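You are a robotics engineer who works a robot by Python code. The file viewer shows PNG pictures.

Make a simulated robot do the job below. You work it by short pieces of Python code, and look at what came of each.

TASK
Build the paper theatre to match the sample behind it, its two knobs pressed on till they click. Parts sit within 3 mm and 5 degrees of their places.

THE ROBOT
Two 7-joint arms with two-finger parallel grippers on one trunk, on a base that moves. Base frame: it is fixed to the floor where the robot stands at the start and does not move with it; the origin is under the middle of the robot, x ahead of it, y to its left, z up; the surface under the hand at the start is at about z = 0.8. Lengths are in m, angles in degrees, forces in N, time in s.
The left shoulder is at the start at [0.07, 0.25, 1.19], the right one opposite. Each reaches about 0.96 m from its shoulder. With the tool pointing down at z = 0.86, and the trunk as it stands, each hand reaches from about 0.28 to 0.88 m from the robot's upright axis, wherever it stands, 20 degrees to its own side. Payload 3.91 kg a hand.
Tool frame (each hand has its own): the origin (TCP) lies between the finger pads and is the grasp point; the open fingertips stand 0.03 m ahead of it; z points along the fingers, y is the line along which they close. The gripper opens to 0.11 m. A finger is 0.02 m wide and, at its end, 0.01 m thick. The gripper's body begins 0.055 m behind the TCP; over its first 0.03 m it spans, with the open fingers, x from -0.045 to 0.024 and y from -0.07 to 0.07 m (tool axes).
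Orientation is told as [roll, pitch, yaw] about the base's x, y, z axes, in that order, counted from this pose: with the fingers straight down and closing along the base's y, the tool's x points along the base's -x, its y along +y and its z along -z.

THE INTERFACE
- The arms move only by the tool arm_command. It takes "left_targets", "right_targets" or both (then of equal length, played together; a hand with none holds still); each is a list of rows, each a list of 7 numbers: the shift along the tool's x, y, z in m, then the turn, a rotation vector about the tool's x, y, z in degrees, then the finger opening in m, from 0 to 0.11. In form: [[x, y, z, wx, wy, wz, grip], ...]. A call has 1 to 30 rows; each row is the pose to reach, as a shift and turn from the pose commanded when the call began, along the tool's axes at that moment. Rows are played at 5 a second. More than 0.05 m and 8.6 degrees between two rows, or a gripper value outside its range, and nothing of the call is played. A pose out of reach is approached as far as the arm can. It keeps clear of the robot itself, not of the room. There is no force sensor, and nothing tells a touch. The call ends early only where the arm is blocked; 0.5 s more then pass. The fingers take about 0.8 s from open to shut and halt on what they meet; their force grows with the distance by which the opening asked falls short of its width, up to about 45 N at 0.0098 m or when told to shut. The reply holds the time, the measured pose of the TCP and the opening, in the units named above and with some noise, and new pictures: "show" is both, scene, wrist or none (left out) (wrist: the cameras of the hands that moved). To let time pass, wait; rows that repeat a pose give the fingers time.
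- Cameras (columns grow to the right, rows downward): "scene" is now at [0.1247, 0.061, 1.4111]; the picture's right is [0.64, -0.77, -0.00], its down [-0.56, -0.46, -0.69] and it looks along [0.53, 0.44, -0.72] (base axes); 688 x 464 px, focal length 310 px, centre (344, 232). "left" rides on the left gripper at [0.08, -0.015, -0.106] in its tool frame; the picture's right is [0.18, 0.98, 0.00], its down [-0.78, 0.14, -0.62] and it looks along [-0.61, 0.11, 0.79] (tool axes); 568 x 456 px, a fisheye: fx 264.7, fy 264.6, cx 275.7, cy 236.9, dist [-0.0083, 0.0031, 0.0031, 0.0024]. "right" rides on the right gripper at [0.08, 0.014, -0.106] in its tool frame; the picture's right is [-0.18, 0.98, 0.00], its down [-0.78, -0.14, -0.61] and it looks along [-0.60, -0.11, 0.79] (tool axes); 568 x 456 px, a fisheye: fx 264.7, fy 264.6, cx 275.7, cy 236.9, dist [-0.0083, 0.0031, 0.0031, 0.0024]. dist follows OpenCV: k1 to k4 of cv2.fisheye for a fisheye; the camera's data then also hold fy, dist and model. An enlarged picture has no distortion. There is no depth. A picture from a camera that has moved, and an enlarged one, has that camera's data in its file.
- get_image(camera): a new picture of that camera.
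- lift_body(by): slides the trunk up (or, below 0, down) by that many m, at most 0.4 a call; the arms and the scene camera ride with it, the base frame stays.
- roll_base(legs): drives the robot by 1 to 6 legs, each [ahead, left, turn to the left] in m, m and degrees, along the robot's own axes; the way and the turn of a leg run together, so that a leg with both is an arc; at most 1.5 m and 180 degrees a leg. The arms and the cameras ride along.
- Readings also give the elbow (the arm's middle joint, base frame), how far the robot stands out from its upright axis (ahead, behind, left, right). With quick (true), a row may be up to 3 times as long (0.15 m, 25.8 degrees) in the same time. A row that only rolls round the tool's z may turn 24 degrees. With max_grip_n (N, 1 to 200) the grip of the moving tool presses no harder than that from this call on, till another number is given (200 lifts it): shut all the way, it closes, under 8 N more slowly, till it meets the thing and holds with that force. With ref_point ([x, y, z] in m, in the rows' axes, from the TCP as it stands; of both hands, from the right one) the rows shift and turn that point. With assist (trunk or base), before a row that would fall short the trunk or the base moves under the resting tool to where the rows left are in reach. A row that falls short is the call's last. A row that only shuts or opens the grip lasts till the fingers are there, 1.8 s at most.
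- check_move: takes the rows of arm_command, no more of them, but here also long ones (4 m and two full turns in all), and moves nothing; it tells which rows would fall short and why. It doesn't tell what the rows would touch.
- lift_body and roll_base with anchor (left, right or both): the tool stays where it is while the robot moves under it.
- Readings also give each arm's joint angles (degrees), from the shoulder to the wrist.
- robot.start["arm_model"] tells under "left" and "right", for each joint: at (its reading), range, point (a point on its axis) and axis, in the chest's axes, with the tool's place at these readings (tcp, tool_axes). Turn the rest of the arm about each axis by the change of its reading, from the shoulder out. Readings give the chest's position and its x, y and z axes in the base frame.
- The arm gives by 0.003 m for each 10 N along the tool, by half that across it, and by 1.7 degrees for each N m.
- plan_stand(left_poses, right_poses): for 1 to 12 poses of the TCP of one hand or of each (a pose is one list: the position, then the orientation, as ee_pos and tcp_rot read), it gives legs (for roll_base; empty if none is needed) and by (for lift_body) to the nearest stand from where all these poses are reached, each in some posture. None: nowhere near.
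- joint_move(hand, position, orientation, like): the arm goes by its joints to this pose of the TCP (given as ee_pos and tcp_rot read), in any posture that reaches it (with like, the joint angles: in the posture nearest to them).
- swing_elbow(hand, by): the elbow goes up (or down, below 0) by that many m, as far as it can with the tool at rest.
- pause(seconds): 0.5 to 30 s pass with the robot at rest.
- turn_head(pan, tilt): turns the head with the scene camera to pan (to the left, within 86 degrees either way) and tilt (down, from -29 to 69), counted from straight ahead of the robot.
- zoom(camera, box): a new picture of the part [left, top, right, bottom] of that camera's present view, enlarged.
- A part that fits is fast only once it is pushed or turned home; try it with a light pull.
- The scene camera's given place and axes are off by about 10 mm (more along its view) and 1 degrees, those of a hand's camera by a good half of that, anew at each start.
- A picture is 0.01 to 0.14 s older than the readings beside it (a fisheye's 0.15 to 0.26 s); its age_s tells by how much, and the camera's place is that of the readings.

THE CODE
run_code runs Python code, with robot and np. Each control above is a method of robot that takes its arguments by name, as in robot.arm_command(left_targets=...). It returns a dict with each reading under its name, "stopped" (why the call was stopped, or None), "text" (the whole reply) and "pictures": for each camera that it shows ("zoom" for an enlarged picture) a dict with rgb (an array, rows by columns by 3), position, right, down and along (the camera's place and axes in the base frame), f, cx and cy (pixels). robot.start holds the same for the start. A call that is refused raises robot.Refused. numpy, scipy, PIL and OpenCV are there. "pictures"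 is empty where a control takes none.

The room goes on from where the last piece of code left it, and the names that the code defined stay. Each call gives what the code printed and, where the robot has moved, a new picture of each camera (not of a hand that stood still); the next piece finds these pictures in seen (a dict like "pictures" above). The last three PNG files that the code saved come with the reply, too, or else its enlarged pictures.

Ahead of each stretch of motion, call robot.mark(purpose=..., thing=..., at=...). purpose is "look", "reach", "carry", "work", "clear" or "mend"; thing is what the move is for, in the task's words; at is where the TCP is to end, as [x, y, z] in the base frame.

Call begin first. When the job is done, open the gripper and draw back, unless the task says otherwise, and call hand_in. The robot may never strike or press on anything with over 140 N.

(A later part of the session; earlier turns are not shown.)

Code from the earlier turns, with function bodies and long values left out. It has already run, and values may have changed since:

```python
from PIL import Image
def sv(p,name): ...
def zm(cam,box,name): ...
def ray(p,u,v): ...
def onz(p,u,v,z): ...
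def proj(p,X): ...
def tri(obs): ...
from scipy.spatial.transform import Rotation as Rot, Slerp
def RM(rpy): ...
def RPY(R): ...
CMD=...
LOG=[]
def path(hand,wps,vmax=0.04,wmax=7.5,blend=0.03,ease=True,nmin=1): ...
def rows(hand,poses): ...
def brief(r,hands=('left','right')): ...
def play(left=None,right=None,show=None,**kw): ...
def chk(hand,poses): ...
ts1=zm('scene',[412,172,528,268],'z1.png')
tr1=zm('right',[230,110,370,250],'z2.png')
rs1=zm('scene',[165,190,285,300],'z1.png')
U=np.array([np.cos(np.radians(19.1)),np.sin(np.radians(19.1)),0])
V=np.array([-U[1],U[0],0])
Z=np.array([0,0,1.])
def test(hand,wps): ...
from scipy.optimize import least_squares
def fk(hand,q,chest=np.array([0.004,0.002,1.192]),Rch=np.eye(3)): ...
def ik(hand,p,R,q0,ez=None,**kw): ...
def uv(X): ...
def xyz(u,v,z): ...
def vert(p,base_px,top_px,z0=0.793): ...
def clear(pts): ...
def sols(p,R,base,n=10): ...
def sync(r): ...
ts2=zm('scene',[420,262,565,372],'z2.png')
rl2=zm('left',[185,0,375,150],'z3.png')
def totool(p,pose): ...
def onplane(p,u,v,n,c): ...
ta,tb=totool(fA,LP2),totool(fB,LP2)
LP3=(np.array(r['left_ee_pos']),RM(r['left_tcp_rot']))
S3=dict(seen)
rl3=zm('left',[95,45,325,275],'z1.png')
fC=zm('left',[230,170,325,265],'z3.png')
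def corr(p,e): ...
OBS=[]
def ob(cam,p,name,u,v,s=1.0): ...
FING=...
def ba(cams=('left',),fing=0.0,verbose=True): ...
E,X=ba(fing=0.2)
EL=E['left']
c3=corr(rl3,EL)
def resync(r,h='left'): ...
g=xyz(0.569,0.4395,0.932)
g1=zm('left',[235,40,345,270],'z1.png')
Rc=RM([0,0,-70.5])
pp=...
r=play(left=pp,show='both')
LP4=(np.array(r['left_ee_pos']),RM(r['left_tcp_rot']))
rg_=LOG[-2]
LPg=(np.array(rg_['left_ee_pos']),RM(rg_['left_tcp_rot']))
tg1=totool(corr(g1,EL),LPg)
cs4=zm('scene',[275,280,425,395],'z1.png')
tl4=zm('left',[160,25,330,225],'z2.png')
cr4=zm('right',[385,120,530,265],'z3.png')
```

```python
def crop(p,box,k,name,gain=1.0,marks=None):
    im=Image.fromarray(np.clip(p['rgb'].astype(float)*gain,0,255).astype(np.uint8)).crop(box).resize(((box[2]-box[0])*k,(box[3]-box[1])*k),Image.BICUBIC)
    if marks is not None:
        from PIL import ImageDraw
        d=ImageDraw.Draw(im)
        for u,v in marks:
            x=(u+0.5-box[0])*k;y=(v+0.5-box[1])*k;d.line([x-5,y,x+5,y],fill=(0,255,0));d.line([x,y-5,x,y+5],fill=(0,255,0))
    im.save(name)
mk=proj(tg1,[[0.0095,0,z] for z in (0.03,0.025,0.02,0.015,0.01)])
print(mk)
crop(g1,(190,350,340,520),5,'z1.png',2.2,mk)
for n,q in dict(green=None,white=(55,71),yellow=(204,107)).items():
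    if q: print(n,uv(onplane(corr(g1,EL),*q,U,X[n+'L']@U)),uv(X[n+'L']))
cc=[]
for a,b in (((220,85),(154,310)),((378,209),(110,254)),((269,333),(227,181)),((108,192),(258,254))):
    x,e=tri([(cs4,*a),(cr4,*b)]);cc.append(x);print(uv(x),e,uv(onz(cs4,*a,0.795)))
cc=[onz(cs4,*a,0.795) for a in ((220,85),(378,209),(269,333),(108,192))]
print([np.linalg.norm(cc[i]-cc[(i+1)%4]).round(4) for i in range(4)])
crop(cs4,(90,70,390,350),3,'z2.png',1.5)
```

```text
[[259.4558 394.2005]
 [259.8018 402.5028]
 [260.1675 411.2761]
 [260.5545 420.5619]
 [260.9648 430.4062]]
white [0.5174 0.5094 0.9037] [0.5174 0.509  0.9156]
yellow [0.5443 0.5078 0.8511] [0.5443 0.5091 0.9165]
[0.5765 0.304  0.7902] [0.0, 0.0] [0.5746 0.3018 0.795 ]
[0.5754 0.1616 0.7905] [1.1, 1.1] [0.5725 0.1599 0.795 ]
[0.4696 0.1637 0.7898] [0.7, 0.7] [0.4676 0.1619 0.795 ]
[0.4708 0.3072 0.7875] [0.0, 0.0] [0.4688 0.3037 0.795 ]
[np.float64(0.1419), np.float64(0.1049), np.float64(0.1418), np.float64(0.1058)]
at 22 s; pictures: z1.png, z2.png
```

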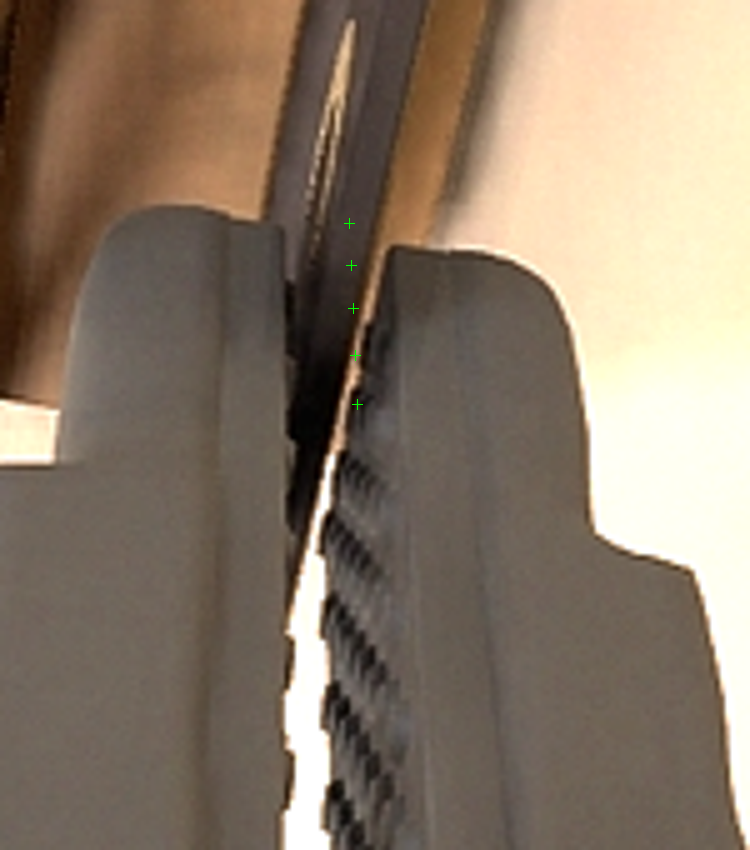

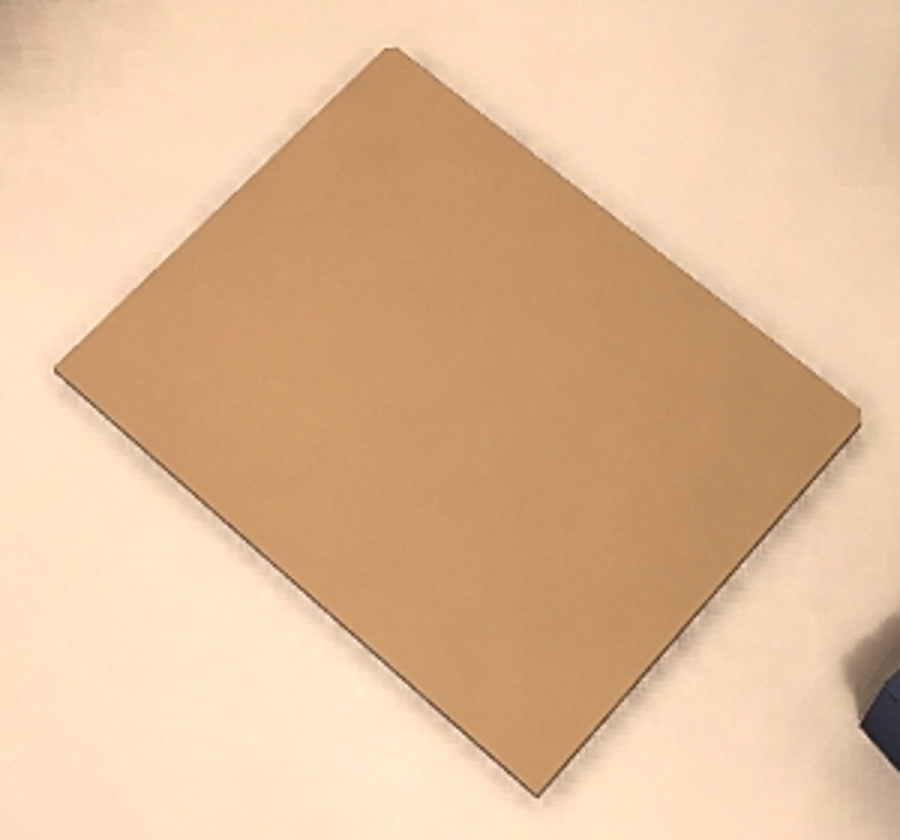

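```python
gr=LOG[-2]['pictures']['left'];hr=S3['left']
print(g1['f'],g1['age_s'],gr['age_s'],gr['position'],g1['position'],hr['position'],rl3['position'],rl3['f'],rl2['position'])
names_=[n+k for n in ('green','red','blue','white','yellow','dark') for k in 'LR']
crop(gr,(45,45,335,290),4,'z1.png',1.7,proj(corr(gr,EL),[X[n] for n in names_]))
crop(hr,(85,45,335,290),4,'z2.png',1.7,proj(corr(hr,EL),[X[n] for n in names_]))
```

```text
524.5 0.222 0.222 [0.3539 0.6708 1.0385] [0.3539 0.6708 1.0385] [0.3482 0.671  1.0776] [0.3482 0.671  1.0776] 437.8 [0.3272 0.5795 1.1834]
at 22 s; pictures: z1.png, z2.png
```

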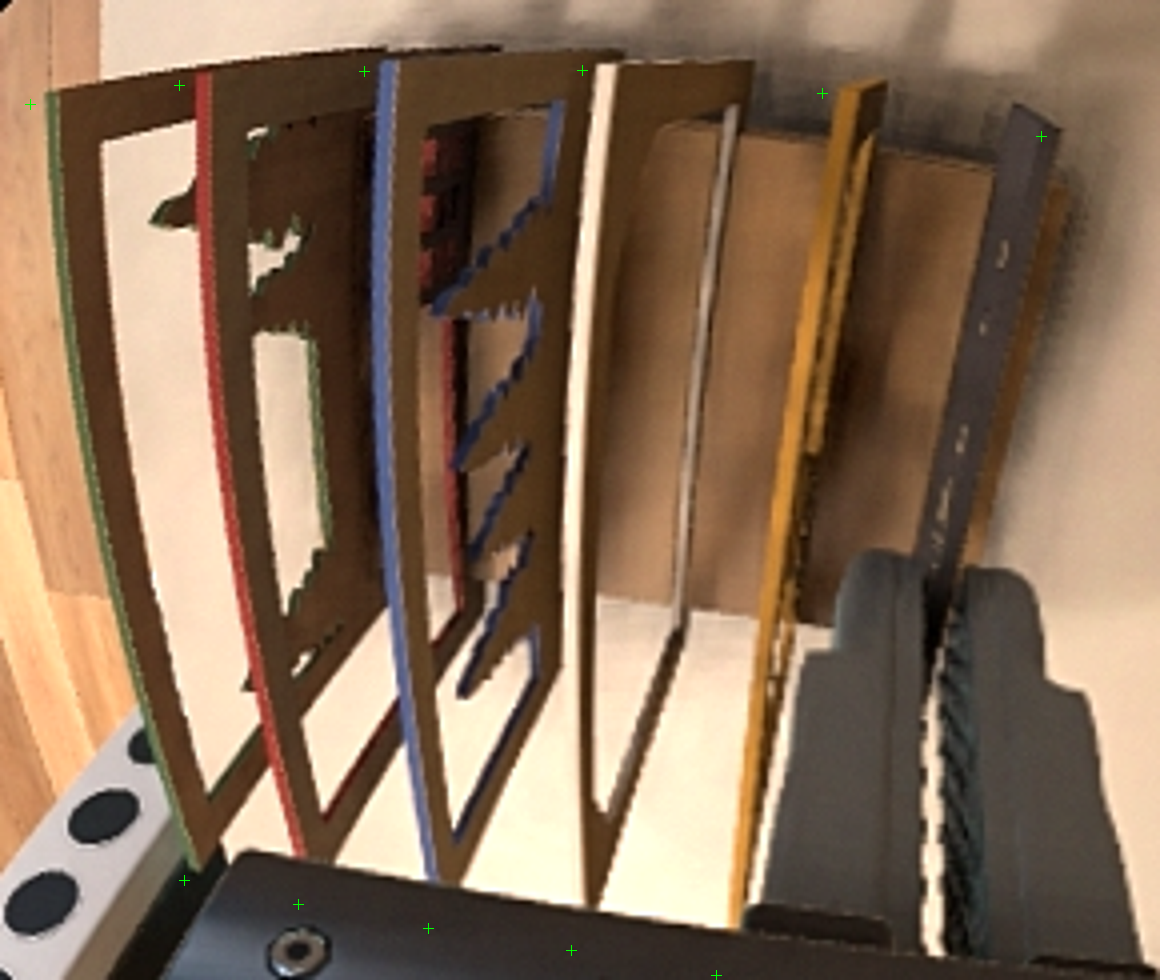

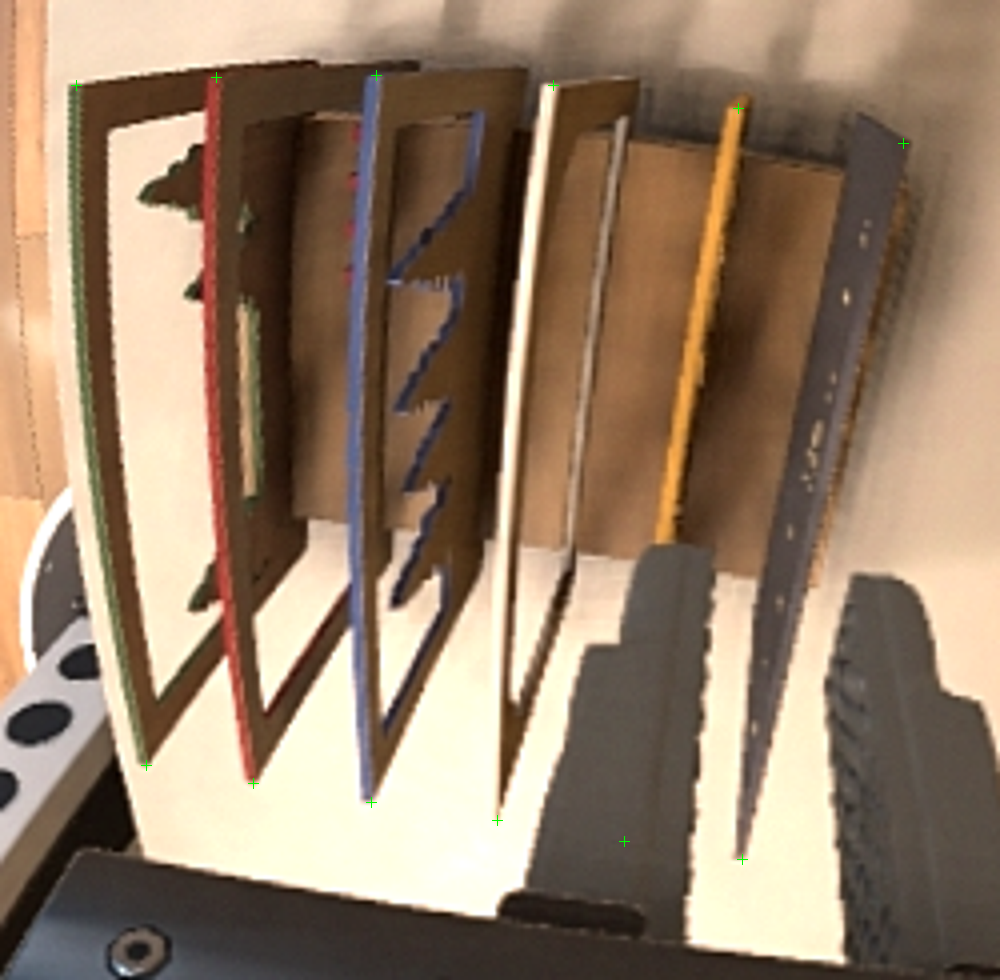

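```python
def uc(box,k,x,y): return (box[0]+x/k-0.5,box[1]+y/k-0.5)
bx=(45,45,335,290)
for n,q in dict(greenL=(53,93),redL=(204,72),blueL=(389,60),whiteL=(606,64),greenR=(199,868)).items(): ob('left',gr,n,*uc(bx,4,*q),0.5)
ob('left',g1,'yellowL',204,107,1.5);ob('left',g1,'whiteL',55.5,71,1)
def ba2(cams=('left',),wp=1.0,wr=0.4,extra=None,verbose=True,fing=True):
    O=[o for o in OBS if o[0] in cams];names=sorted({o[2] for o in O})
    names=[n for n in names if sum(o[2]==n for o in O)>1];O=[o for o in O if o[2] in names]
    X0=np.array([tri([(o[1],o[3],o[4]) for o in O if o[2]==n])[0] for n in names])
    key=lambda p:tuple(np.round(p['position'],4))
    views=sorted({key(o[1]) for o in O});nc=len(cams);nv=len(views)
    groups={}
    for o in O: groups.setdefault(id(o[1]),[]).append(o)
    G=[(v[0][0],v[0][1],views.index(key(v[0][1])),[names.index(o[2]) for o in v],np.array([o[3:5] for o in v],float),np.array([o[5] for o in v])[:,None]) for v in groups.values()]
    def f(x):
        E={c:x[6*i:6*i+6] for i,c in enumerate(cams)};W=x[6*nc:6*nc+6*nv].reshape(-1,6);X=x[6*nc+6*nv:].reshape(-1,3)/1000;res=[]
        for c,p,iv,ix,q,s in G: res+=list(((proj(corr(p,W[iv]+E[c]),X[ix])-q)/s).ravel())
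        for c in cams: res+=list(E[c]/(np.array([6,6,12,.8,.8,.8]) if c=='scene' else np.array([3.5,3.5,7,.5,.5,.5])))
        res+=list((W/np.array([wp,wp,wp,wr,wr,wr])).ravel())
        if extra: res+=extra(dict(zip(names,X)))
        if fing:
            for p,q,T in FING: res+=list((proj(corr(p,E['left']),T)[0]-q)/8)
        return np.array(res)
    s_=least_squares(f,np.r_[np.zeros(6*nc+6*nv),X0.ravel()*1000],loss='soft_l1',f_scale=2)
    x=s_.x;E={c:x[6*i:6*i+6] for i,c in enumerate(cams)};X=dict(zip(names,x[6*nc+6*nv:].reshape(-1,3)/1000))
    sd=np.sqrt(np.diag(np.linalg.inv(s_.jac.T@s_.jac)));W=dict(zip(views,x[6*nc:6*nc+6*nv].reshape(-1,6)))
    if verbose:
        for i,c in enumerate(cams): print(c,E[c].round(2),'sd',sd[6*i:6*i+6].round(2))
        for v in views: print('  view',np.array(v),W[v].round(2))
        print('rms',np.sqrt(np.mean(s_.fun[:2*len(O)]**2)).round(2))
    return E,X,W,dict(zip(names,sd[6*nc+6*nv:].reshape(-1,3)))
# scene and right camera points
for n,(L_,R_) in dict(green=((130,213),(361,287)),red=((167,177),(395,249)),blue=((202,144),(426,211)),white=((235,112),(455,175)),yellow=((266,81),(482,141)),dark=((294,55),(506,112))).items():
    ob('scene',rs1,n+'L',*L_,1.5);ob('scene',rs1,n+'R',*R_,1.5)
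for n,(a1,a2) in dict(FLt=((158,173),(483,414)),BLt=((196,33),(310,523)),FRt=((547,262),(217,260)),BRt=((549,107),(51,416)),FLb=((108,347),(436,243)),FRb=((457,440),(191,61)),pinL=((204,72),(386,498)),pinR=((543,146),(144,386))).items():
    s_=3 if 'pin' in n or n[-1]=='b' else 1.5
    ob('scene',ts1,n,*a1,s_);ob('right',tr1,n,*a2,s_)
for n,a in dict(FLt=(163,155),BLt=(256,23),FRt=(489,356),BRt=(563,192),pinL=(234,74),pinR=(525,240)).items(): ob('scene',ts2,n,*a,3 if 'pin' in n else 1.5)
for n,a in dict(FLt=(121,75),BLt=(457,158),FRt=(156,519),pinL=(288,146),pinR=(263,540)).items(): ob('left',tl4,n,*a,3 if 'pin' in n else 1.5)
for i,(a,b) in enumerate((((220,84),(154,311)),((379,209),(109,254)),((269,333),(227,181)),((108,192),(258,254)))):
    ob('scene',cs4,'c%d'%i,*a,1.5);ob('right',cr4,'c%d'%i,*b,1.5)
CN=('green','red','blue','white','yellow','dark')
def ex(X):
    z=np.array([X[n+k][2] for n in CN for k in 'LR']);zt=np.array([X[n][2] for n in ('FLt','BLt','FRt','BRt')]);zc=np.array([X['c%d'%i][2] for i in range(4)])
    w=np.array([np.linalg.norm(X[n+'L']-X[n+'R']) for n in CN]+[np.linalg.norm(X['c2']-X['c3'])])
    zf=np.array([X[n][2] for n in ('h1','h2','fFR','fFL','fBL','fBR')])
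    return list((z-z.mean())/0.0003)+list((zt-zt.mean())/0.0002)+list((zc-zc.mean())/0.0002)+list((w-w.mean())/0.0003)+list((zf-zf.mean())/0.0003)+[(np.linalg.norm(X['h1']-X['h2'])-np.linalg.norm(X['pinL']-X['pinR']))/0.0004,(np.linalg.norm(X['fFR']-X['fBR'])-np.linalg.norm(X['FLt']-X['FRt']))/0.001]
E,X2,W,SD=ba2(('left','scene','right'),extra=ex)
for n in CN: print(n,uv((X2[n+'L']+X2[n+'R'])/2),np.linalg.norm(X2[n+'L']-X2[n+'R']).round(4),uv(X2[n+'L']-X2[n+'R']),SD[n+'L'].round(1))
for n in ('h1','h2','fFR','fFL','fBL','fBR','FLt','BLt','FRt','BRt','FLb','FRb','pinL','pinR','c0','c1','c2','c3'): print(n,uv(X2[n]),SD[n].round(1))
```

```text
left [-1.05  2.13  4.27  0.06 -0.09 -0.05] sd [0.75 0.76 1.14 0.22 0.25 0.24]
scene [ 5.02  0.76 10.71  0.05 -0.04 -0.35] sd [3.58 3.16 2.59 0.32 0.33 0.3 ]
right [ 0.79 -2.03  2.7  -0.05  0.11  0.45] sd [2.7  2.63 3.27 0.34 0.34 0.37]
  view [0.1252 0.06   1.4138] [0.15 0.06 0.11 0.12 0.03 0.14]
  view [0.2614 0.0377 1.5618] [-0.02 -0.08 -0.01 -0.02 -0.05 -0.23]
  view [0.2644 0.0358 1.5613] [-0.    0.04 -0.03 -0.09  0.01 -0.01]
  view [0.3272 0.5795 1.1834] [-0.01  0.26  0.75 -0.08 -0.18  0.17]
  view [0.3482 0.671  1.0776] [ 0.28 -0.13 -0.19 -0.02  0.08  0.1 ]
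  view [0.3539 0.6708 1.0385] [-1.1   0.13 -0.38 -0.25 -0.43 -0.51]
  view [0.3679 0.5494 1.1825] [-0.1   0.17 -0.15  0.15 -0.   -0.01]
  view [ 0.6324 -0.159   1.2135] [ 0.07 -0.19  0.02  0.01  0.1   0.22]
  view [ 0.636  -0.1582  1.2141] [-0.    0.03  0.04 -0.04 -0.03  0.05]
  view [0.7713 0.269  1.1774] [0.07 0.11 0.1  0.14 0.06 0.08]
rms 0.52
green [0.4383 0.4397 0.9165] 0.1388 [-0.      0.1388 -0.    ] [1.2 1.1 1.5]
red [0.465  0.4397 0.9165] 0.139 [0.0002 0.139  0.0001] [1.1 1.  1.5]
blue [0.4918 0.4396 0.9165] 0.1391 [-0.0001  0.1391 -0.    ] [1.1 1.  1.5]
white [0.5188 0.4396 0.9164] 0.1391 [-0.0002  0.1391 -0.    ] [1.  1.  1.5]
yellow [0.5455 0.4396 0.9165] 0.139 [0.0001 0.139  0.    ] [1.  1.  1.5]
dark [0.5697 0.4394 0.9165] 0.1389 [-0.0005  0.1389 -0.0001] [1.  1.  1.5]
h1 [0.7047 0.4731 0.8114] [1.7 1.3 2.8]
h2 [0.8623 0.483  0.8113] [2.4 1.8 2.7]
fFR [0.6975 0.4117 0.8113] [1.7 1.3 2.8]
fFL [0.6899 0.5335 0.8114] [1.6 1.4 2.7]
fBL [0.8678 0.5451 0.8114] [2.6 2.  2.7]
fBR [0.8742 0.4222 0.8114] [2.5 1.8 2.7]
FLt [0.727  0.0122 0.9257] [1.7 1.7 2.1]
BLt [0.8468 0.012  0.9258] [2.1 1.8 2.2]
FRt [ 0.7272 -0.1638  0.9258] [1.9 2.  2.1]
BRt [ 0.8467 -0.1645  0.9258] [2.4 2.2 2.2]
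FLb [0.7241 0.0136 0.8024] [2.6 2.6 3.7]
FRb [ 0.7246 -0.1666  0.7996] [2.8 2.5 3.8]
pinL [0.7873 0.0034 0.945 ] [1.9 1.8 2.4]
pinR [ 0.7876 -0.1546  0.9444] [2.2 2.1 2.3]
c0 [0.5777 0.2956 0.8   ] [5.1 6.5 6.7]
c1 [0.5766 0.1551 0.8   ] [4.7 5.5 6.6]
c2 [0.4726 0.1571 0.8   ] [4.7 5.5 6.7]
c3 [0.4734 0.2961 0.8   ] [5.1 5.6 6.6]
at 22 s; pictures: none, as the robot has not moved
```

```python
EL=E['left'];ES=E['scene'];ER=E['right']
fD=zm('left',[230,170,325,265],'z1.png');print(fD['f'],fC['f'])
Image.fromarray(np.clip(fD['rgb']*2.0,0,255).astype(np.uint8)).save('z1.png')
tc=totool(fC,LP3)
print([onplane(corr(tc,EL),*q,[0,0,1],0.03) for q in ((203,84),(406,117))])
tg1=totool(corr(g1,EL),LPg)
print([onplane(tg1,*uc((190,350),5,*q),[0,0,1],0.03) for q in ((283,228),(390,245),(330,236),(376,243))])
print(rg_['text'])
```

```text
1529.4 1529.4
[array([ 0.0079, -0.0095,  0.03  ]), array([0.0079, 0.0104, 0.03  ])]
[array([ 0.0084, -0.0035,  0.03  ]), array([0.0085, 0.0026, 0.03  ]), array([ 0.0084, -0.0008,  0.03  ]), array([0.0085, 0.0018, 0.03  ])]
time: 16.6
left_ee_pos: [0.3957, 0.6016, 0.9324]
left_tcp_rot: [0.8, -0.1, -70.6]
left_finger_gap: 0.0014
left_joint angles: [2.4, 76.7, -23.9, 102.3, 71.3, -71.7, -71.5]
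left_elbow: [0.0395, 0.5767, 1.242]
right_ee_pos: [0.6903, -0.0581, 1.141]
right_tcp_rot: [-0.2, -19.7, 68.4]
right_finger_gap: 0.1099
right_joint angles: [72.1, 53.9, -72.6, 126.5, 75.7, -80.0, 21.5]
right_elbow: [0.6444, -0.4856, 1.2693]
left joints allow a turn about the tool's z of: [100.0, -280.0]
trunk travel left (down, up): [-0.776, 0.164]
robot x, y, heading: [0.164, -0.0595, 19.1]
stands out: [0.56, 0.29, 0.712, 0.637]
chest position: [0.1667, -0.0568, 1.3403]
chest axes: [[0.9437, 0.3309, -0.0031], [-0.3309, 0.9437, -0.0008], [0.0026, 0.0018, 1.0]]
head pan, tilt: [39.5, 45.9]
at 22 s; pictures: z1.png
```

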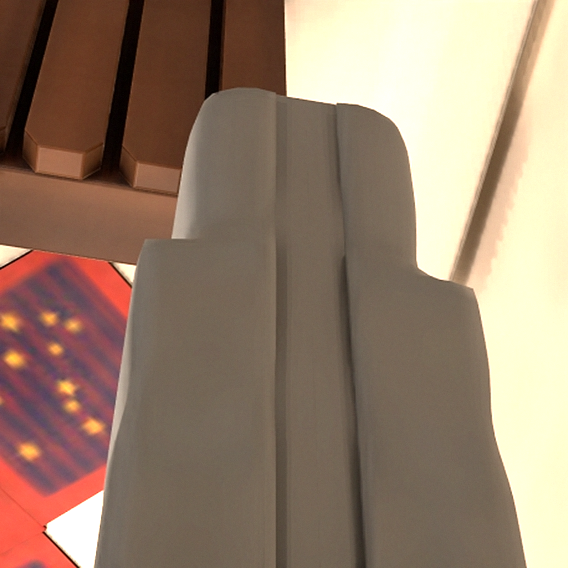

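```python
sl4=zm('left',[172,20,316,100],'z1.png')
sr4=zm('left',[165,140,285,220],'z2.png')
Image.fromarray(np.clip(sl4['rgb']*1.7,0,255).astype(np.uint8)).resize((1136,1136),Image.BICUBIC).crop((0,250,1136,850)).save('z1.png')
Image.fromarray(np.clip(sr4['rgb']*2.0,0,255).astype(np.uint8)).resize((1136,1136),Image.BICUBIC).crop((0,250,1136,950)).save('z2.png')
se4=zm('scene',[270,300,440,464],'z3.png')
print(sl4['rgb'].shape,sr4['rgb'].shape)
c=corr(cr4,ER);print('edge from right cam',[uv(onz(c,*q,0.798)) for q in ((423,20),(429,200),(437,430))])
c=corr(rl3,EL);print('edge from left cam',[uv(onz(c,*q,0.798)) for q in ((18,30),(100,310),(168,520))])
tD=totool(corr(fD,EL),LP4)
print('step',onplane(tD,145,239,[1,0,0],0.0085),onplane(tD,473,288,[1,0,0],0.0085),onplane(tD,174,239,[1,0,0],0.0085),onplane(tD,416,265,[1,0,0],0.0085),'tip',onplane(tD,308,99,[1,0,0],0.0085))
```

```text
(568, 568, 3) (568, 568, 3)
edge from right cam [array([0.3434, 0.1224, 0.798 ]), array([0.3445, 0.3598, 0.798 ]), array([0.3478, 1.1572, 0.798 ])]
edge from left cam [array([0.3447, 0.5213, 0.798 ]), array([0.3417, 0.3999, 0.798 ]), array([0.3428, 0.2261, 0.798 ])]
step [ 0.0085 -0.0147  0.0039] [0.0085 0.0133 0.0041] [ 0.0085 -0.0123  0.0046] [0.0085 0.0085 0.0063] tip [ 0.0085 -0.0005  0.0341]
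at 22 s; pictures: z1.png, z2.png, z3.png
```

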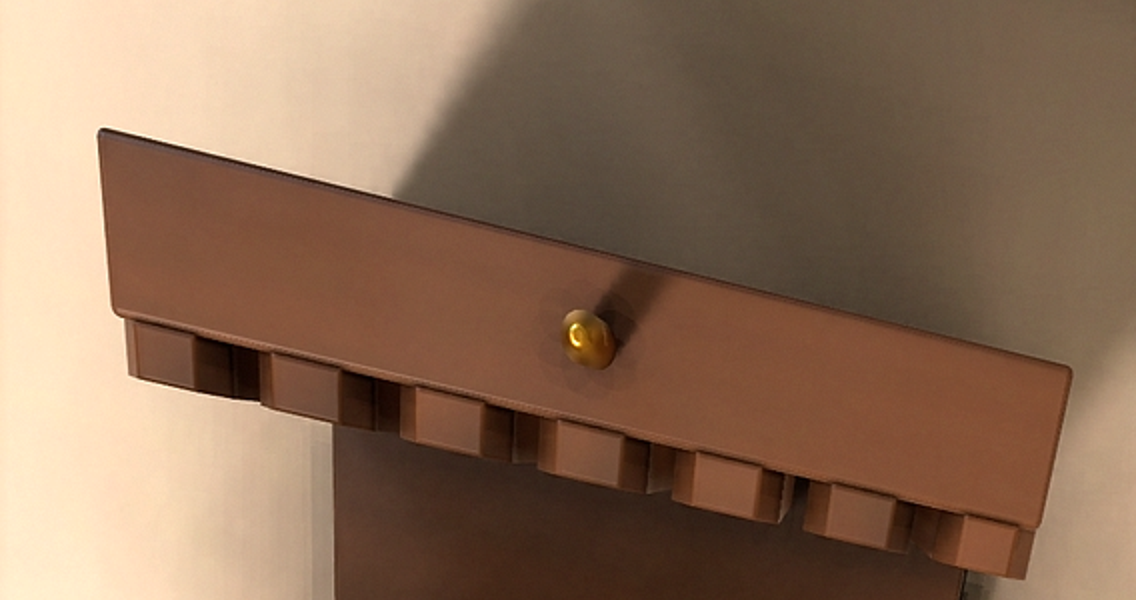

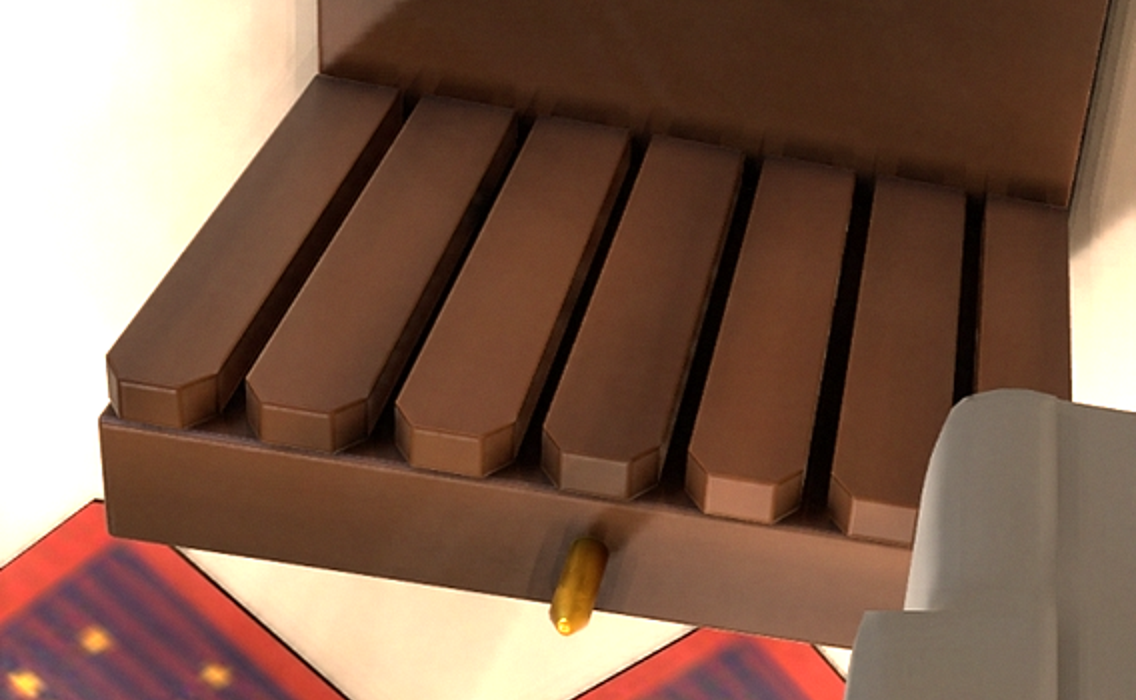

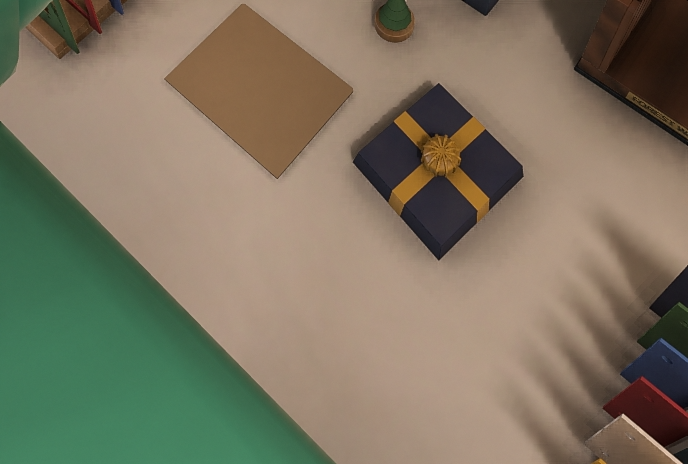

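```python
Rc=RM([0,0,-70.9])
def Rtilt(a): return Rot.from_rotvec(-V*np.radians(a)).as_matrix()@Rc
Rh=Rtilt(90);print(Rh,RPY(Rh))
wp=[(xyz(0.68,-0.05,1.06),Rc),(xyz(0.535,0.226,0.88),Rc),(xyz(0.535,0.226,0.83),Rc),(xyz(0.37,0.226,0.83),Rc),(xyz(0.35,0.226,0.87),Rc),(xyz(0.27,0.226,0.85),Rtilt(50)),(xyz(0.25,0.226,0.80),Rh),(xyz(0.30,0.226,0.80),Rh),(xyz(0.30,0.226,0.87),Rh),(xyz(0.42,0.15,1.0),Rtilt(40)),(xyz(0.6,0.0,1.08),Rc),(xyz(0.833,-0.078,1.07),Rc)]
test('left',wp)
kw=dict(chest=np.array(r['chest position']),Rch=Rot.from_euler('z',19.2,degrees=True).as_matrix())
q=np.array(r['left_joint angles'])
for p,R in wp:
    q,e,el=ik('left',p,R,q,**kw);print(uv(p),np.round(q),round(e,2),uv(el))
```

```text
[[-0.3272 -0.      0.9449]
 [ 0.9449  0.      0.3272]
 [-0.      1.      0.    ]] [ 90.    0.  -70.9]
left hand would fall short: row 10, 11, 12 (row 10: joint 4 at its end (1 is at the shoulder); short by 0.061 m and 16.0 degrees; another posture of the arm reaches the last pose; with assist the robot looks for a place from which the rows are in reach)
[ 0.68 -0.05  1.06] [ 66.  25. -73. 102.  70. -99. -18.] 0.0 [0.5463 0.2914 1.1961]
[0.535 0.226 0.88 ] [ 45.  67. -84. 117.  57. -68. -34.] 0.0 [0.3326 0.4972 1.2211]
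[0.535 0.226 0.83 ] [ 42.  63. -86. 111.  54. -63. -34.] 0.0 [0.3397 0.486  1.1978]
[0.37  0.226 0.83 ] [ 29.  74. -92. 129.  32. -59. -17.] 0.0 [0.2685 0.5156 1.2277]
[0.35  0.226 0.87 ] [ 29.  79. -92. 136.  31. -61. -16.] 0.0 [0.253  0.5251 1.2561]
[0.27  0.226 0.85 ] [   5.   71. -110.  126.  -65.  -80.   36.] 0.0 [0.2128 0.509  1.1943]
[0.25  0.226 0.8  ] [  -2.   51. -109.   91.  -92. -111.   49.] 0.0 [0.1905 0.4361 1.0759]
[0.3   0.226 0.8  ] [   2.   52. -108.   93.  -90. -106.   49.] 0.0 [0.2106 0.4427 1.0832]
[0.3   0.226 0.87 ] [   3.   60. -109.  107.  -93. -106.   43.] 0.0 [0.2117 0.474  1.1258]
[0.42 0.15 1.  ] [  50.   67. -120.  144.  -21.  -78.   16.] 59.82 [0.3308 0.4993 1.2254]
[ 0.6  -0.    1.08] [ 72.  37. -82. 120.  77. -95.  -9.] 0.0 [0.5236 0.3617 1.2449]
[ 0.833 -0.078  1.07 ] [ 78.  13. -82.  66.  77. -90. -37.] 0.0 [0.5934 0.2047 1.2623]
at 22 s; pictures: scene
```

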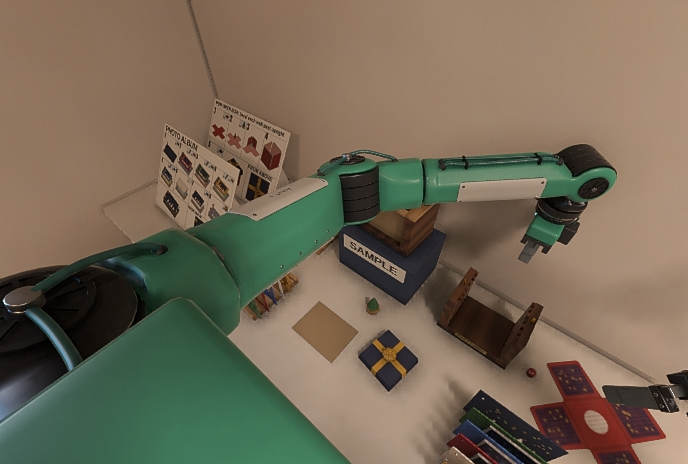

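```python
def meas(r,h='left'): return np.array(r[h+'_ee_pos']),RM(r[h+'_tcp_rot'])
def tab(r,h='left'):
    P,R=meas(r,h);print('uvz',uv(P),'lean u,v deg',np.round(np.degrees([R[:,2]@U,R[:,2]@V]),2),'yaw',r[h+'_tcp_rot'][2],'elbow',uv(r[h+'_elbow']))
Rc=Rot.from_rotvec(np.radians([-0.1,0.3,0])).as_matrix()@RM([0,0,-70.9])   # takes out the offset of my earlier re-zeroing
robot.mark(purpose='mend',thing='fallen backdrop card',at=list(xyz(0.536,0.226,0.83)))
pp=path('left',[(xyz(0.68,-0.03,1.05),Rc,0),(xyz(0.536,0.226,0.90),Rc,0),(xyz(0.536,0.226,0.842),Rc,0)],vmax=0.042,blend=0.06)
pp+=[pp[-1]]
r=play(left=pp,show='both');tab(r)
```

```text
t 25.8 stopped None
left [0.4364 0.3891 0.8418] [0.0, 0.1, -71.1] gap 0.0001 | err mm [ 3.9  0.2 -0.2] deg [ 0.19 -0.27 -0.2 ] 
   j [40.8, 63.5, -82.0, 113.0, 53.7, -66.3, -34.6] elbow [0.1567, 0.5726, 1.1953]
base [0.164, -0.0595, 19.1] chest [0.1669, -0.0586, 1.3374]
uvz [0.5397 0.2249 0.8418] lean u,v deg [0.  0.1] yaw -71.1 elbow [0.3354 0.4898 1.1953]
at 26 s; pictures: scene, left
```

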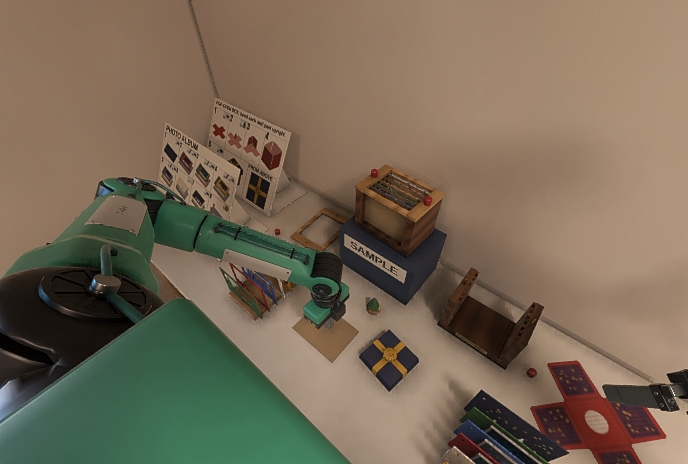

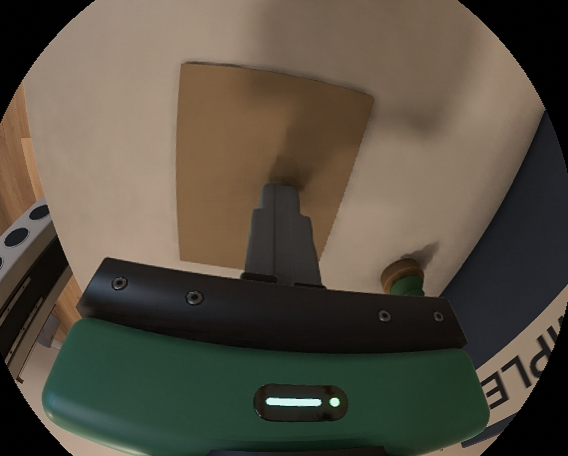

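```python
S5=dict(seen);LP5=meas(r)
cl5=zm('left',[165,50,385,275],'z1.png')
cr5=zm('right',[400,150,500,250],'z2.png')
```

```text
at 26 s; pictures: z1.png, z2.png
```

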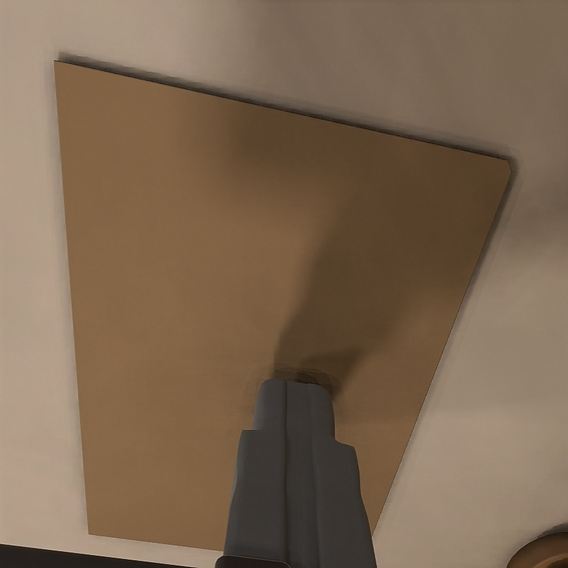

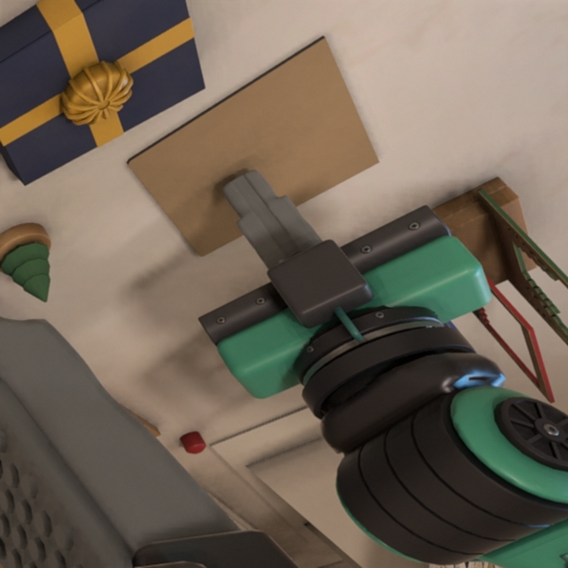

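```python
c=corr(cl5,EL)
for z in (0.795,0.80,0.805):
    a,b,d=[onz(c,*q,z) for q in ((55,61),(514,161),(88,534))]
    print(z,uv(a),uv(b),uv(d),np.linalg.norm(a-b).round(4),np.linalg.norm(a-d).round(4))
def step(d,n=3,hand='left',R=None,grip=None,hold=1,**kw):
    p0,R0_,g0=CMD[hand];R=R0_ if R is None else R;sl=Slerp([0,1],Rot.from_matrix([R0_,R]));g1_=g0 if grip is None else grip
    pp=[(p0+np.array(d)*(i+1)/n,sl((i+1)/n).as_matrix(),g1_) for i in range(n)];pp+=[pp[-1]]*hold
    r=play(**{hand:pp},**kw);tab(r,hand);return r
robot.mark(purpose='mend',thing='fallen backdrop card',at=list(xyz(0.538,0.225,0.83)))
r=step(-Z*0.013,n=3)
```

```text
0.795 [0.4733 0.2942 0.795 ] [0.5823 0.2944 0.795 ] [0.4729 0.1479 0.795 ] 0.1091 0.1463
0.8 [0.475  0.2944 0.8   ] [0.5804 0.2946 0.8   ] [0.4746 0.153  0.8   ] 0.1054 0.1414
0.805 [0.4767 0.2946 0.805 ] [0.5785 0.2947 0.805 ] [0.4763 0.1581 0.805 ] 0.1018 0.1365
t 26.7 stopped None
left [0.4354 0.3897 0.8329] [0.1, 0.2, -71.0] gap 0.0001 | err mm [2.9 0.8 3.9] deg [ 0.32 -0.33 -0.1 ] 
   j [40.2, 62.8, -82.2, 111.6, 53.1, -65.4, -34.8] elbow [0.1564, 0.5719, 1.1876]
base [0.164, -0.0595, 19.1] chest [0.1655, -0.0587, 1.3399]
uvz [0.5389 0.2258 0.8329] lean u,v deg [0.1 0.2] yaw -71.0 elbow [0.3349 0.4892 1.1876]
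at 27 s; pictures: scene, left
```

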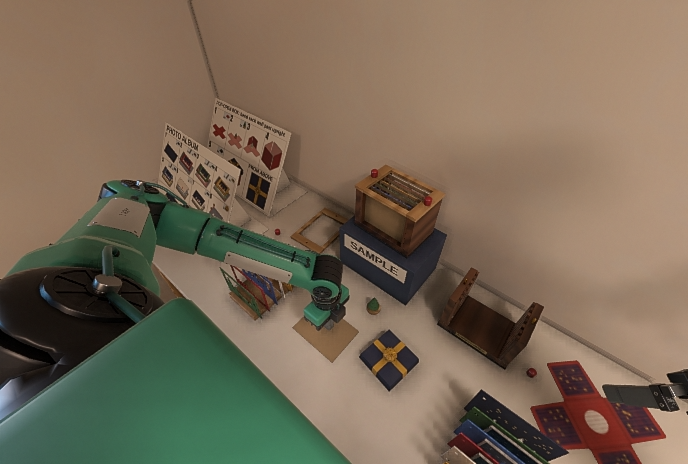

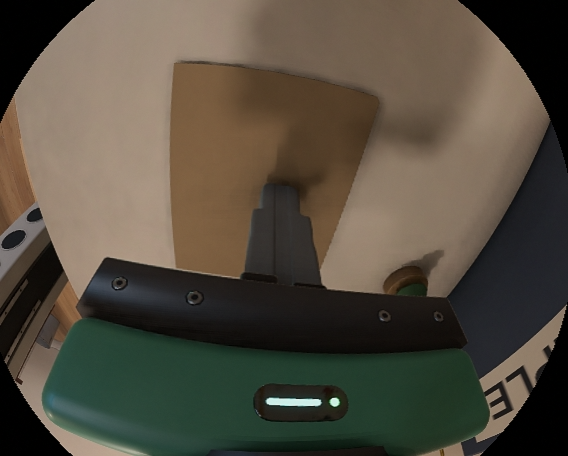

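```python
robot.mark(purpose='mend',thing='fallen backdrop card',at=list(xyz(0.372,0.226,0.833)))
pp=path('left',[(CMD['left'][0]-U*0.12,None,0)],vmax=0.02);pp+=[pp[-1]]
r=play(left=pp,show='both',max_grip_n=200);tab(r)
cl6=zm('left',[60,40,400,300],'z1.png')
```

```text
t 28.7 stopped None
left [0.3225 0.3485 0.8325] [0.4, -0.1, -71.2] gap 0.0001 | err mm [ 3.4 -1.2  3.5] deg [ 0.13 -0.71 -0.3 ] 
   j [29.8, 71.0, -85.5, 125.4, 38.9, -61.8, -23.1] elbow [0.0956, 0.5762, 1.2148]
base [0.164, -0.0595, 19.1] chest [0.1672, -0.0583, 1.3393]
uvz [0.4188 0.2238 0.8325] lean u,v deg [ 0.4 -0.1] yaw -71.2 elbow [0.2789 0.5132 1.2148]
at 29 s; pictures: scene, left, z1.png
```

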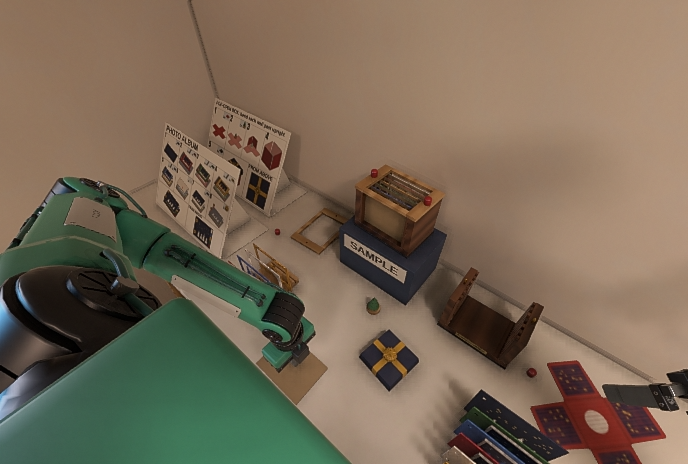

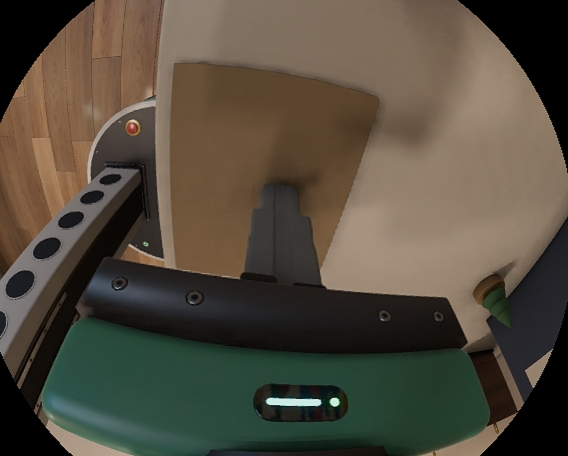

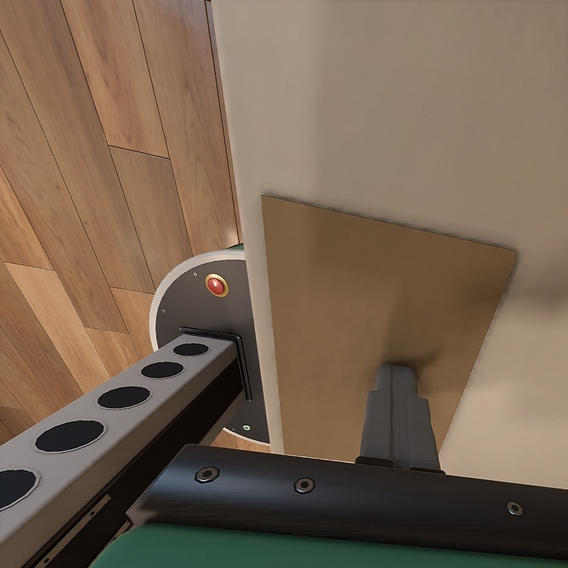

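```python
c=corr(cl6,EL)
ed=[uv(onz(c,*q,0.80)) for q in ((212,5),(243,240),(270,440))];ce=[uv(onz(c,*q,0.803)) for q in ((261,195),(283,450),(517,251))]
print('edge',ed,'card',ce)
du=(np.mean([e[0] for e in ed])-0.036)-(ce[0][0]+ce[1][0])/2;print(du)
assert -0.055<du<-0.035
r=step(U*du,n=4,show='both')
cl7=zm('left',[140,40,400,300],'z1.png')
```

```text
edge [array([0.3444, 0.3363, 0.8   ]), array([0.3444, 0.2782, 0.8   ]), array([0.3447, 0.1634, 0.8   ])] card [array([0.3546, 0.2948, 0.803 ]), array([0.3539, 0.1584, 0.803 ]), array([0.4585, 0.2949, 0.803 ])]
-0.04570944596036641
t 30.1 stopped None
left [0.28   0.3338 0.8329] [0.4, 0.0, -71.2] gap 0.0001 | err mm [ 4.  -0.9  3.9] deg [ 0.23 -0.68 -0.3 ] 
   j [25.2, 73.2, -87.2, 129.3, 31.9, -60.7, -18.3] elbow [0.0762, 0.5766, 1.2168]
base [0.164, -0.0595, 19.1] chest [0.1671, -0.0583, 1.3393]
uvz [0.3738 0.2238 0.8329] lean u,v deg [ 0.4 -0. ] yaw -71.2 elbow [0.2607 0.5199 1.2168]
at 30 s; pictures: scene, left, z1.png
```

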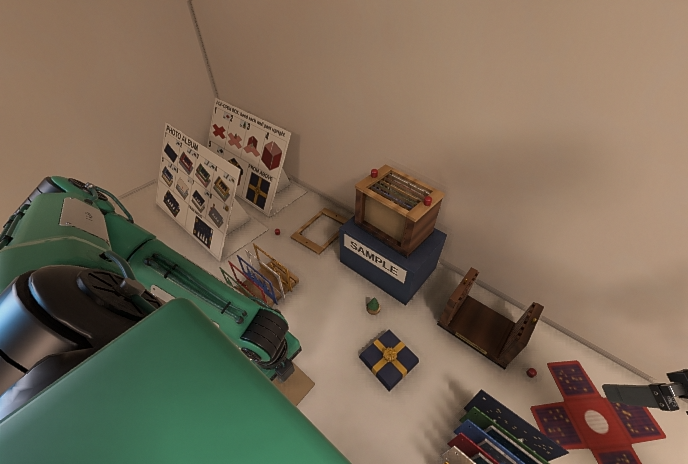

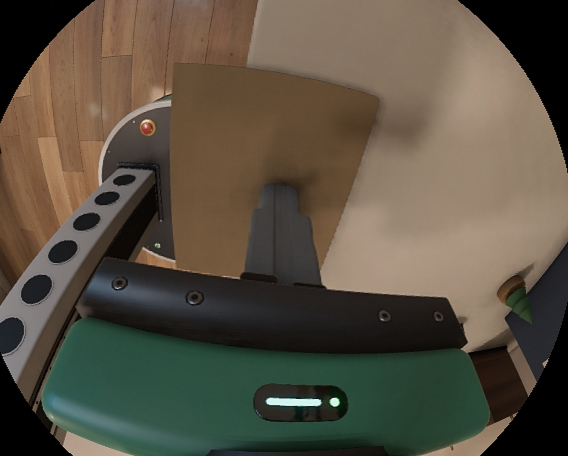

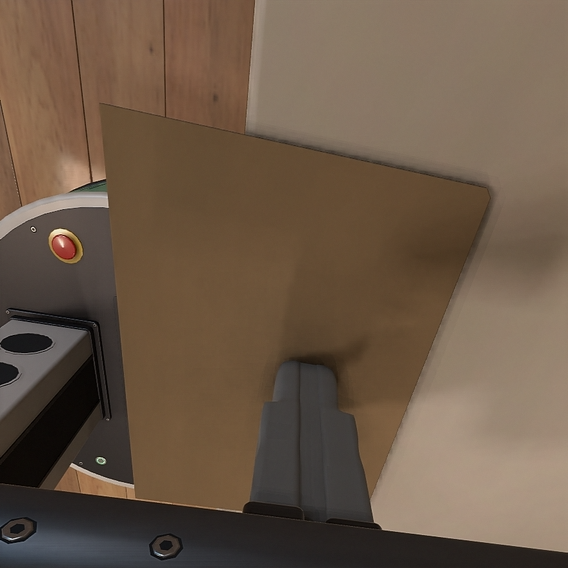

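```python
c=corr(cl7,EL)
print([uv(onz(c,*q,0.803)) for q in ((100,103),(135,498),(491,188))],uv(onz(c,246,133,0.80)))
Rn=RM([0,0,-70.9]);Rb=Rot.from_rotvec(np.radians([-0.1,0.3,0])).as_matrix()
def Rtilt(a): return Rot.from_rotvec(-V*np.radians(a)).as_matrix()@Rb@Rn
p0=uv(CMD['left'][0])
robot.mark(purpose='mend',thing='fallen backdrop card',at=list(xyz(0.303,0.2255,0.8015)))
pp=path('left',[(xyz(p0[0],p0[1],0.862),None,0.0),(xyz(0.31,0.226,0.862),Rtilt(30),0.012),(xyz(0.262,0.226,0.835),Rtilt(65),0.03),(xyz(0.26,0.226,0.802),Rtilt(90),0.03)],vmax=0.025,wmax=7,blend=0.015)
pp+=[pp[-1]];print(len(pp));chk('left',pp)
r=play(left=pp,show='both');tab(r)
P,R=meas(r);print(np.round(np.array([uv(R[:,k]) for k in range(3)]),4))
```

```text
[array([0.3106, 0.2939, 0.803 ]), array([0.3102, 0.1556, 0.803 ]), array([0.4135, 0.294 , 0.803 ])] [0.3462 0.2942 0.8   ]
17
every row is in reach
t 34.5 stopped None
left [0.1751 0.2989 0.7999] [89.8, 0.2, -70.7] gap 0.0302 | err mm [ 3.4  0.3 -2.1] deg [ 0.23 -0.04  0.2 ] 
   j [-9.5, 52.6, -96.2, 92.6, -96.6, -103.4, 48.7] elbow [0.0019, 0.4733, 1.0854]
base [0.164, -0.0595, 19.1] chest [0.1654, -0.0579, 1.339]
uvz [0.2633 0.2251 0.7999] lean u,v deg [57.3  0.2] yaw -70.7 elbow [0.1567 0.4466 1.0854]
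[[-0.0035  1.      0.0035]
 [ 0.0035 -0.0035  1.    ]
 [ 1.      0.0035 -0.0035]]
at 34 s; pictures: scene, left
```

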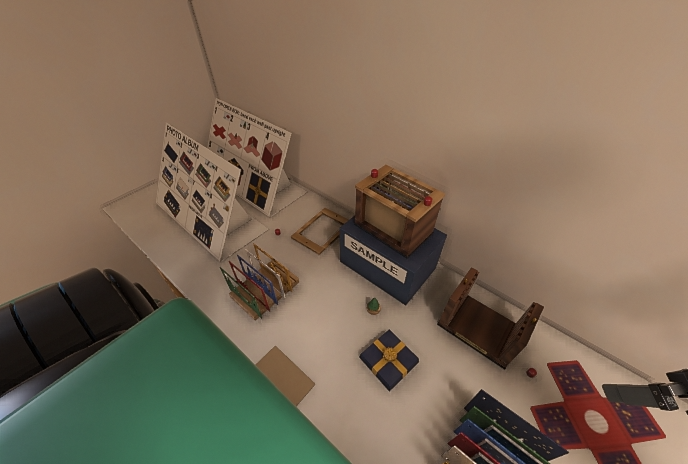

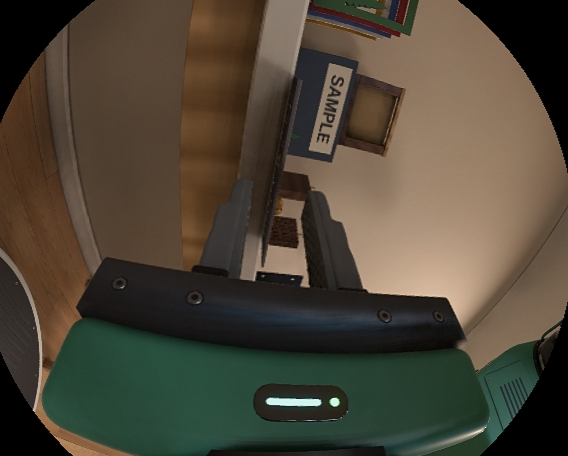

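```python
LP8=meas(r)
cl8=zm('left',[225,65,335,285],'z1.png')
t8=totool(corr(cl8,EL),LP8)
pred=proj(corr(cl8,EL),[xyz(0.3106,0.2939,0.8015),xyz(0.3102,0.155,0.8015)]);print(pred)
crop(cl8,(170,0,400,568),2,'z1.png',2.0,pred)
```

```text
[[339.0226  59.0271]
 [244.6571 519.9256]]
at 34 s; pictures: z1.png
```

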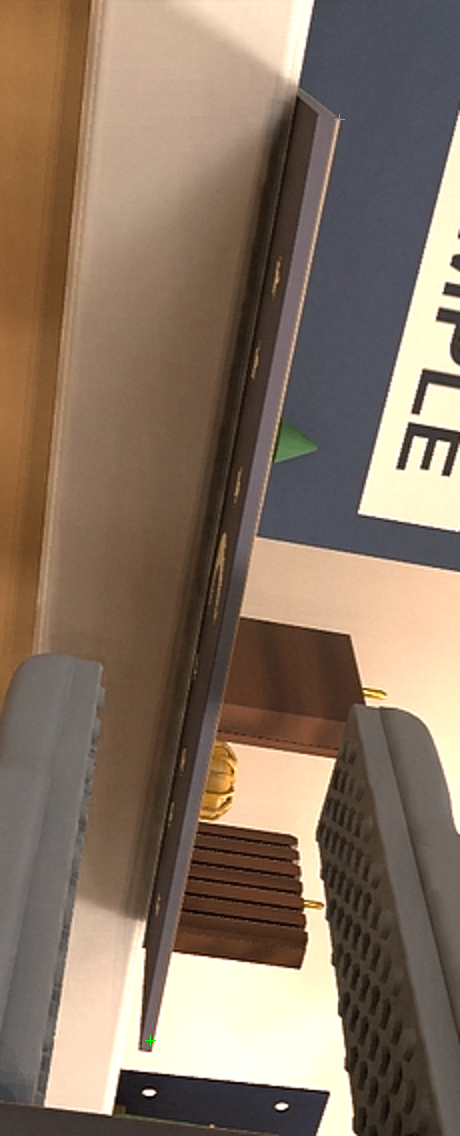

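```python
robot.mark(purpose='mend',thing='fallen backdrop card',at=list(xyz(0.3024,0.2245,0.8008)))
p0,R0_,_=CMD['left'];d=xyz(0.3024,0.2246,0.8008)-LP8[0]
pp=[(p0+d*f,R0_,gq) for f,gq in ((0.25,0.026),(0.6,0.02),(0.88,0.016),(1,0.016),(1,0.016),(1,0.0),(1,0.0))]
r=play(left=pp);tab(r)
r=step(Z*0.03,n=3,show='both')
LP9=meas(r);cl9=zm('left',[225,50,335,285],'z1.png')
crop(cl9,(170,0,400,568),2,'z1.png',2.0)
```

```text
t 36.4 stopped None
left [0.2107 0.3114 0.802 ] [89.9, -0.1, -70.7] gap 0.0012 | err mm [ 1.8  0.5 -0.9] deg [-0.02 -0.24  0.2 ] 
   j [-6.8, 53.6, -94.4, 94.5, -94.9, -99.6, 48.7] elbow [0.0132, 0.4821, 1.0903]
base [0.164, -0.0595, 19.1] chest [0.1655, -0.0579, 1.339]
uvz [0.301  0.2253 0.802 ] lean u,v deg [57.3  0.2] yaw -70.7 elbow [0.1702 0.4512 1.0903]
t 37.4 stopped None
left [0.2109 0.3107 0.8316] [90.0, -0.2, -70.6] gap 0.0012 | err mm [ 2.  -0.2 -1.3] deg [-0.08 -0.36  0.3 ] 
   j [-7.2, 57.0, -94.4, 100.7, -95.8, -99.5, 45.8] elbow [0.01, 0.5018, 1.1042]
base [0.164, -0.0595, 19.1] chest [0.1655, -0.0579, 1.339]
uvz [0.301  0.2246 0.8316] lean u,v deg [57.29  0.3 ] yaw -70.6 elbow [0.1736 0.4709 1.1042]
at 37 s; pictures: scene, left, z1.png
```

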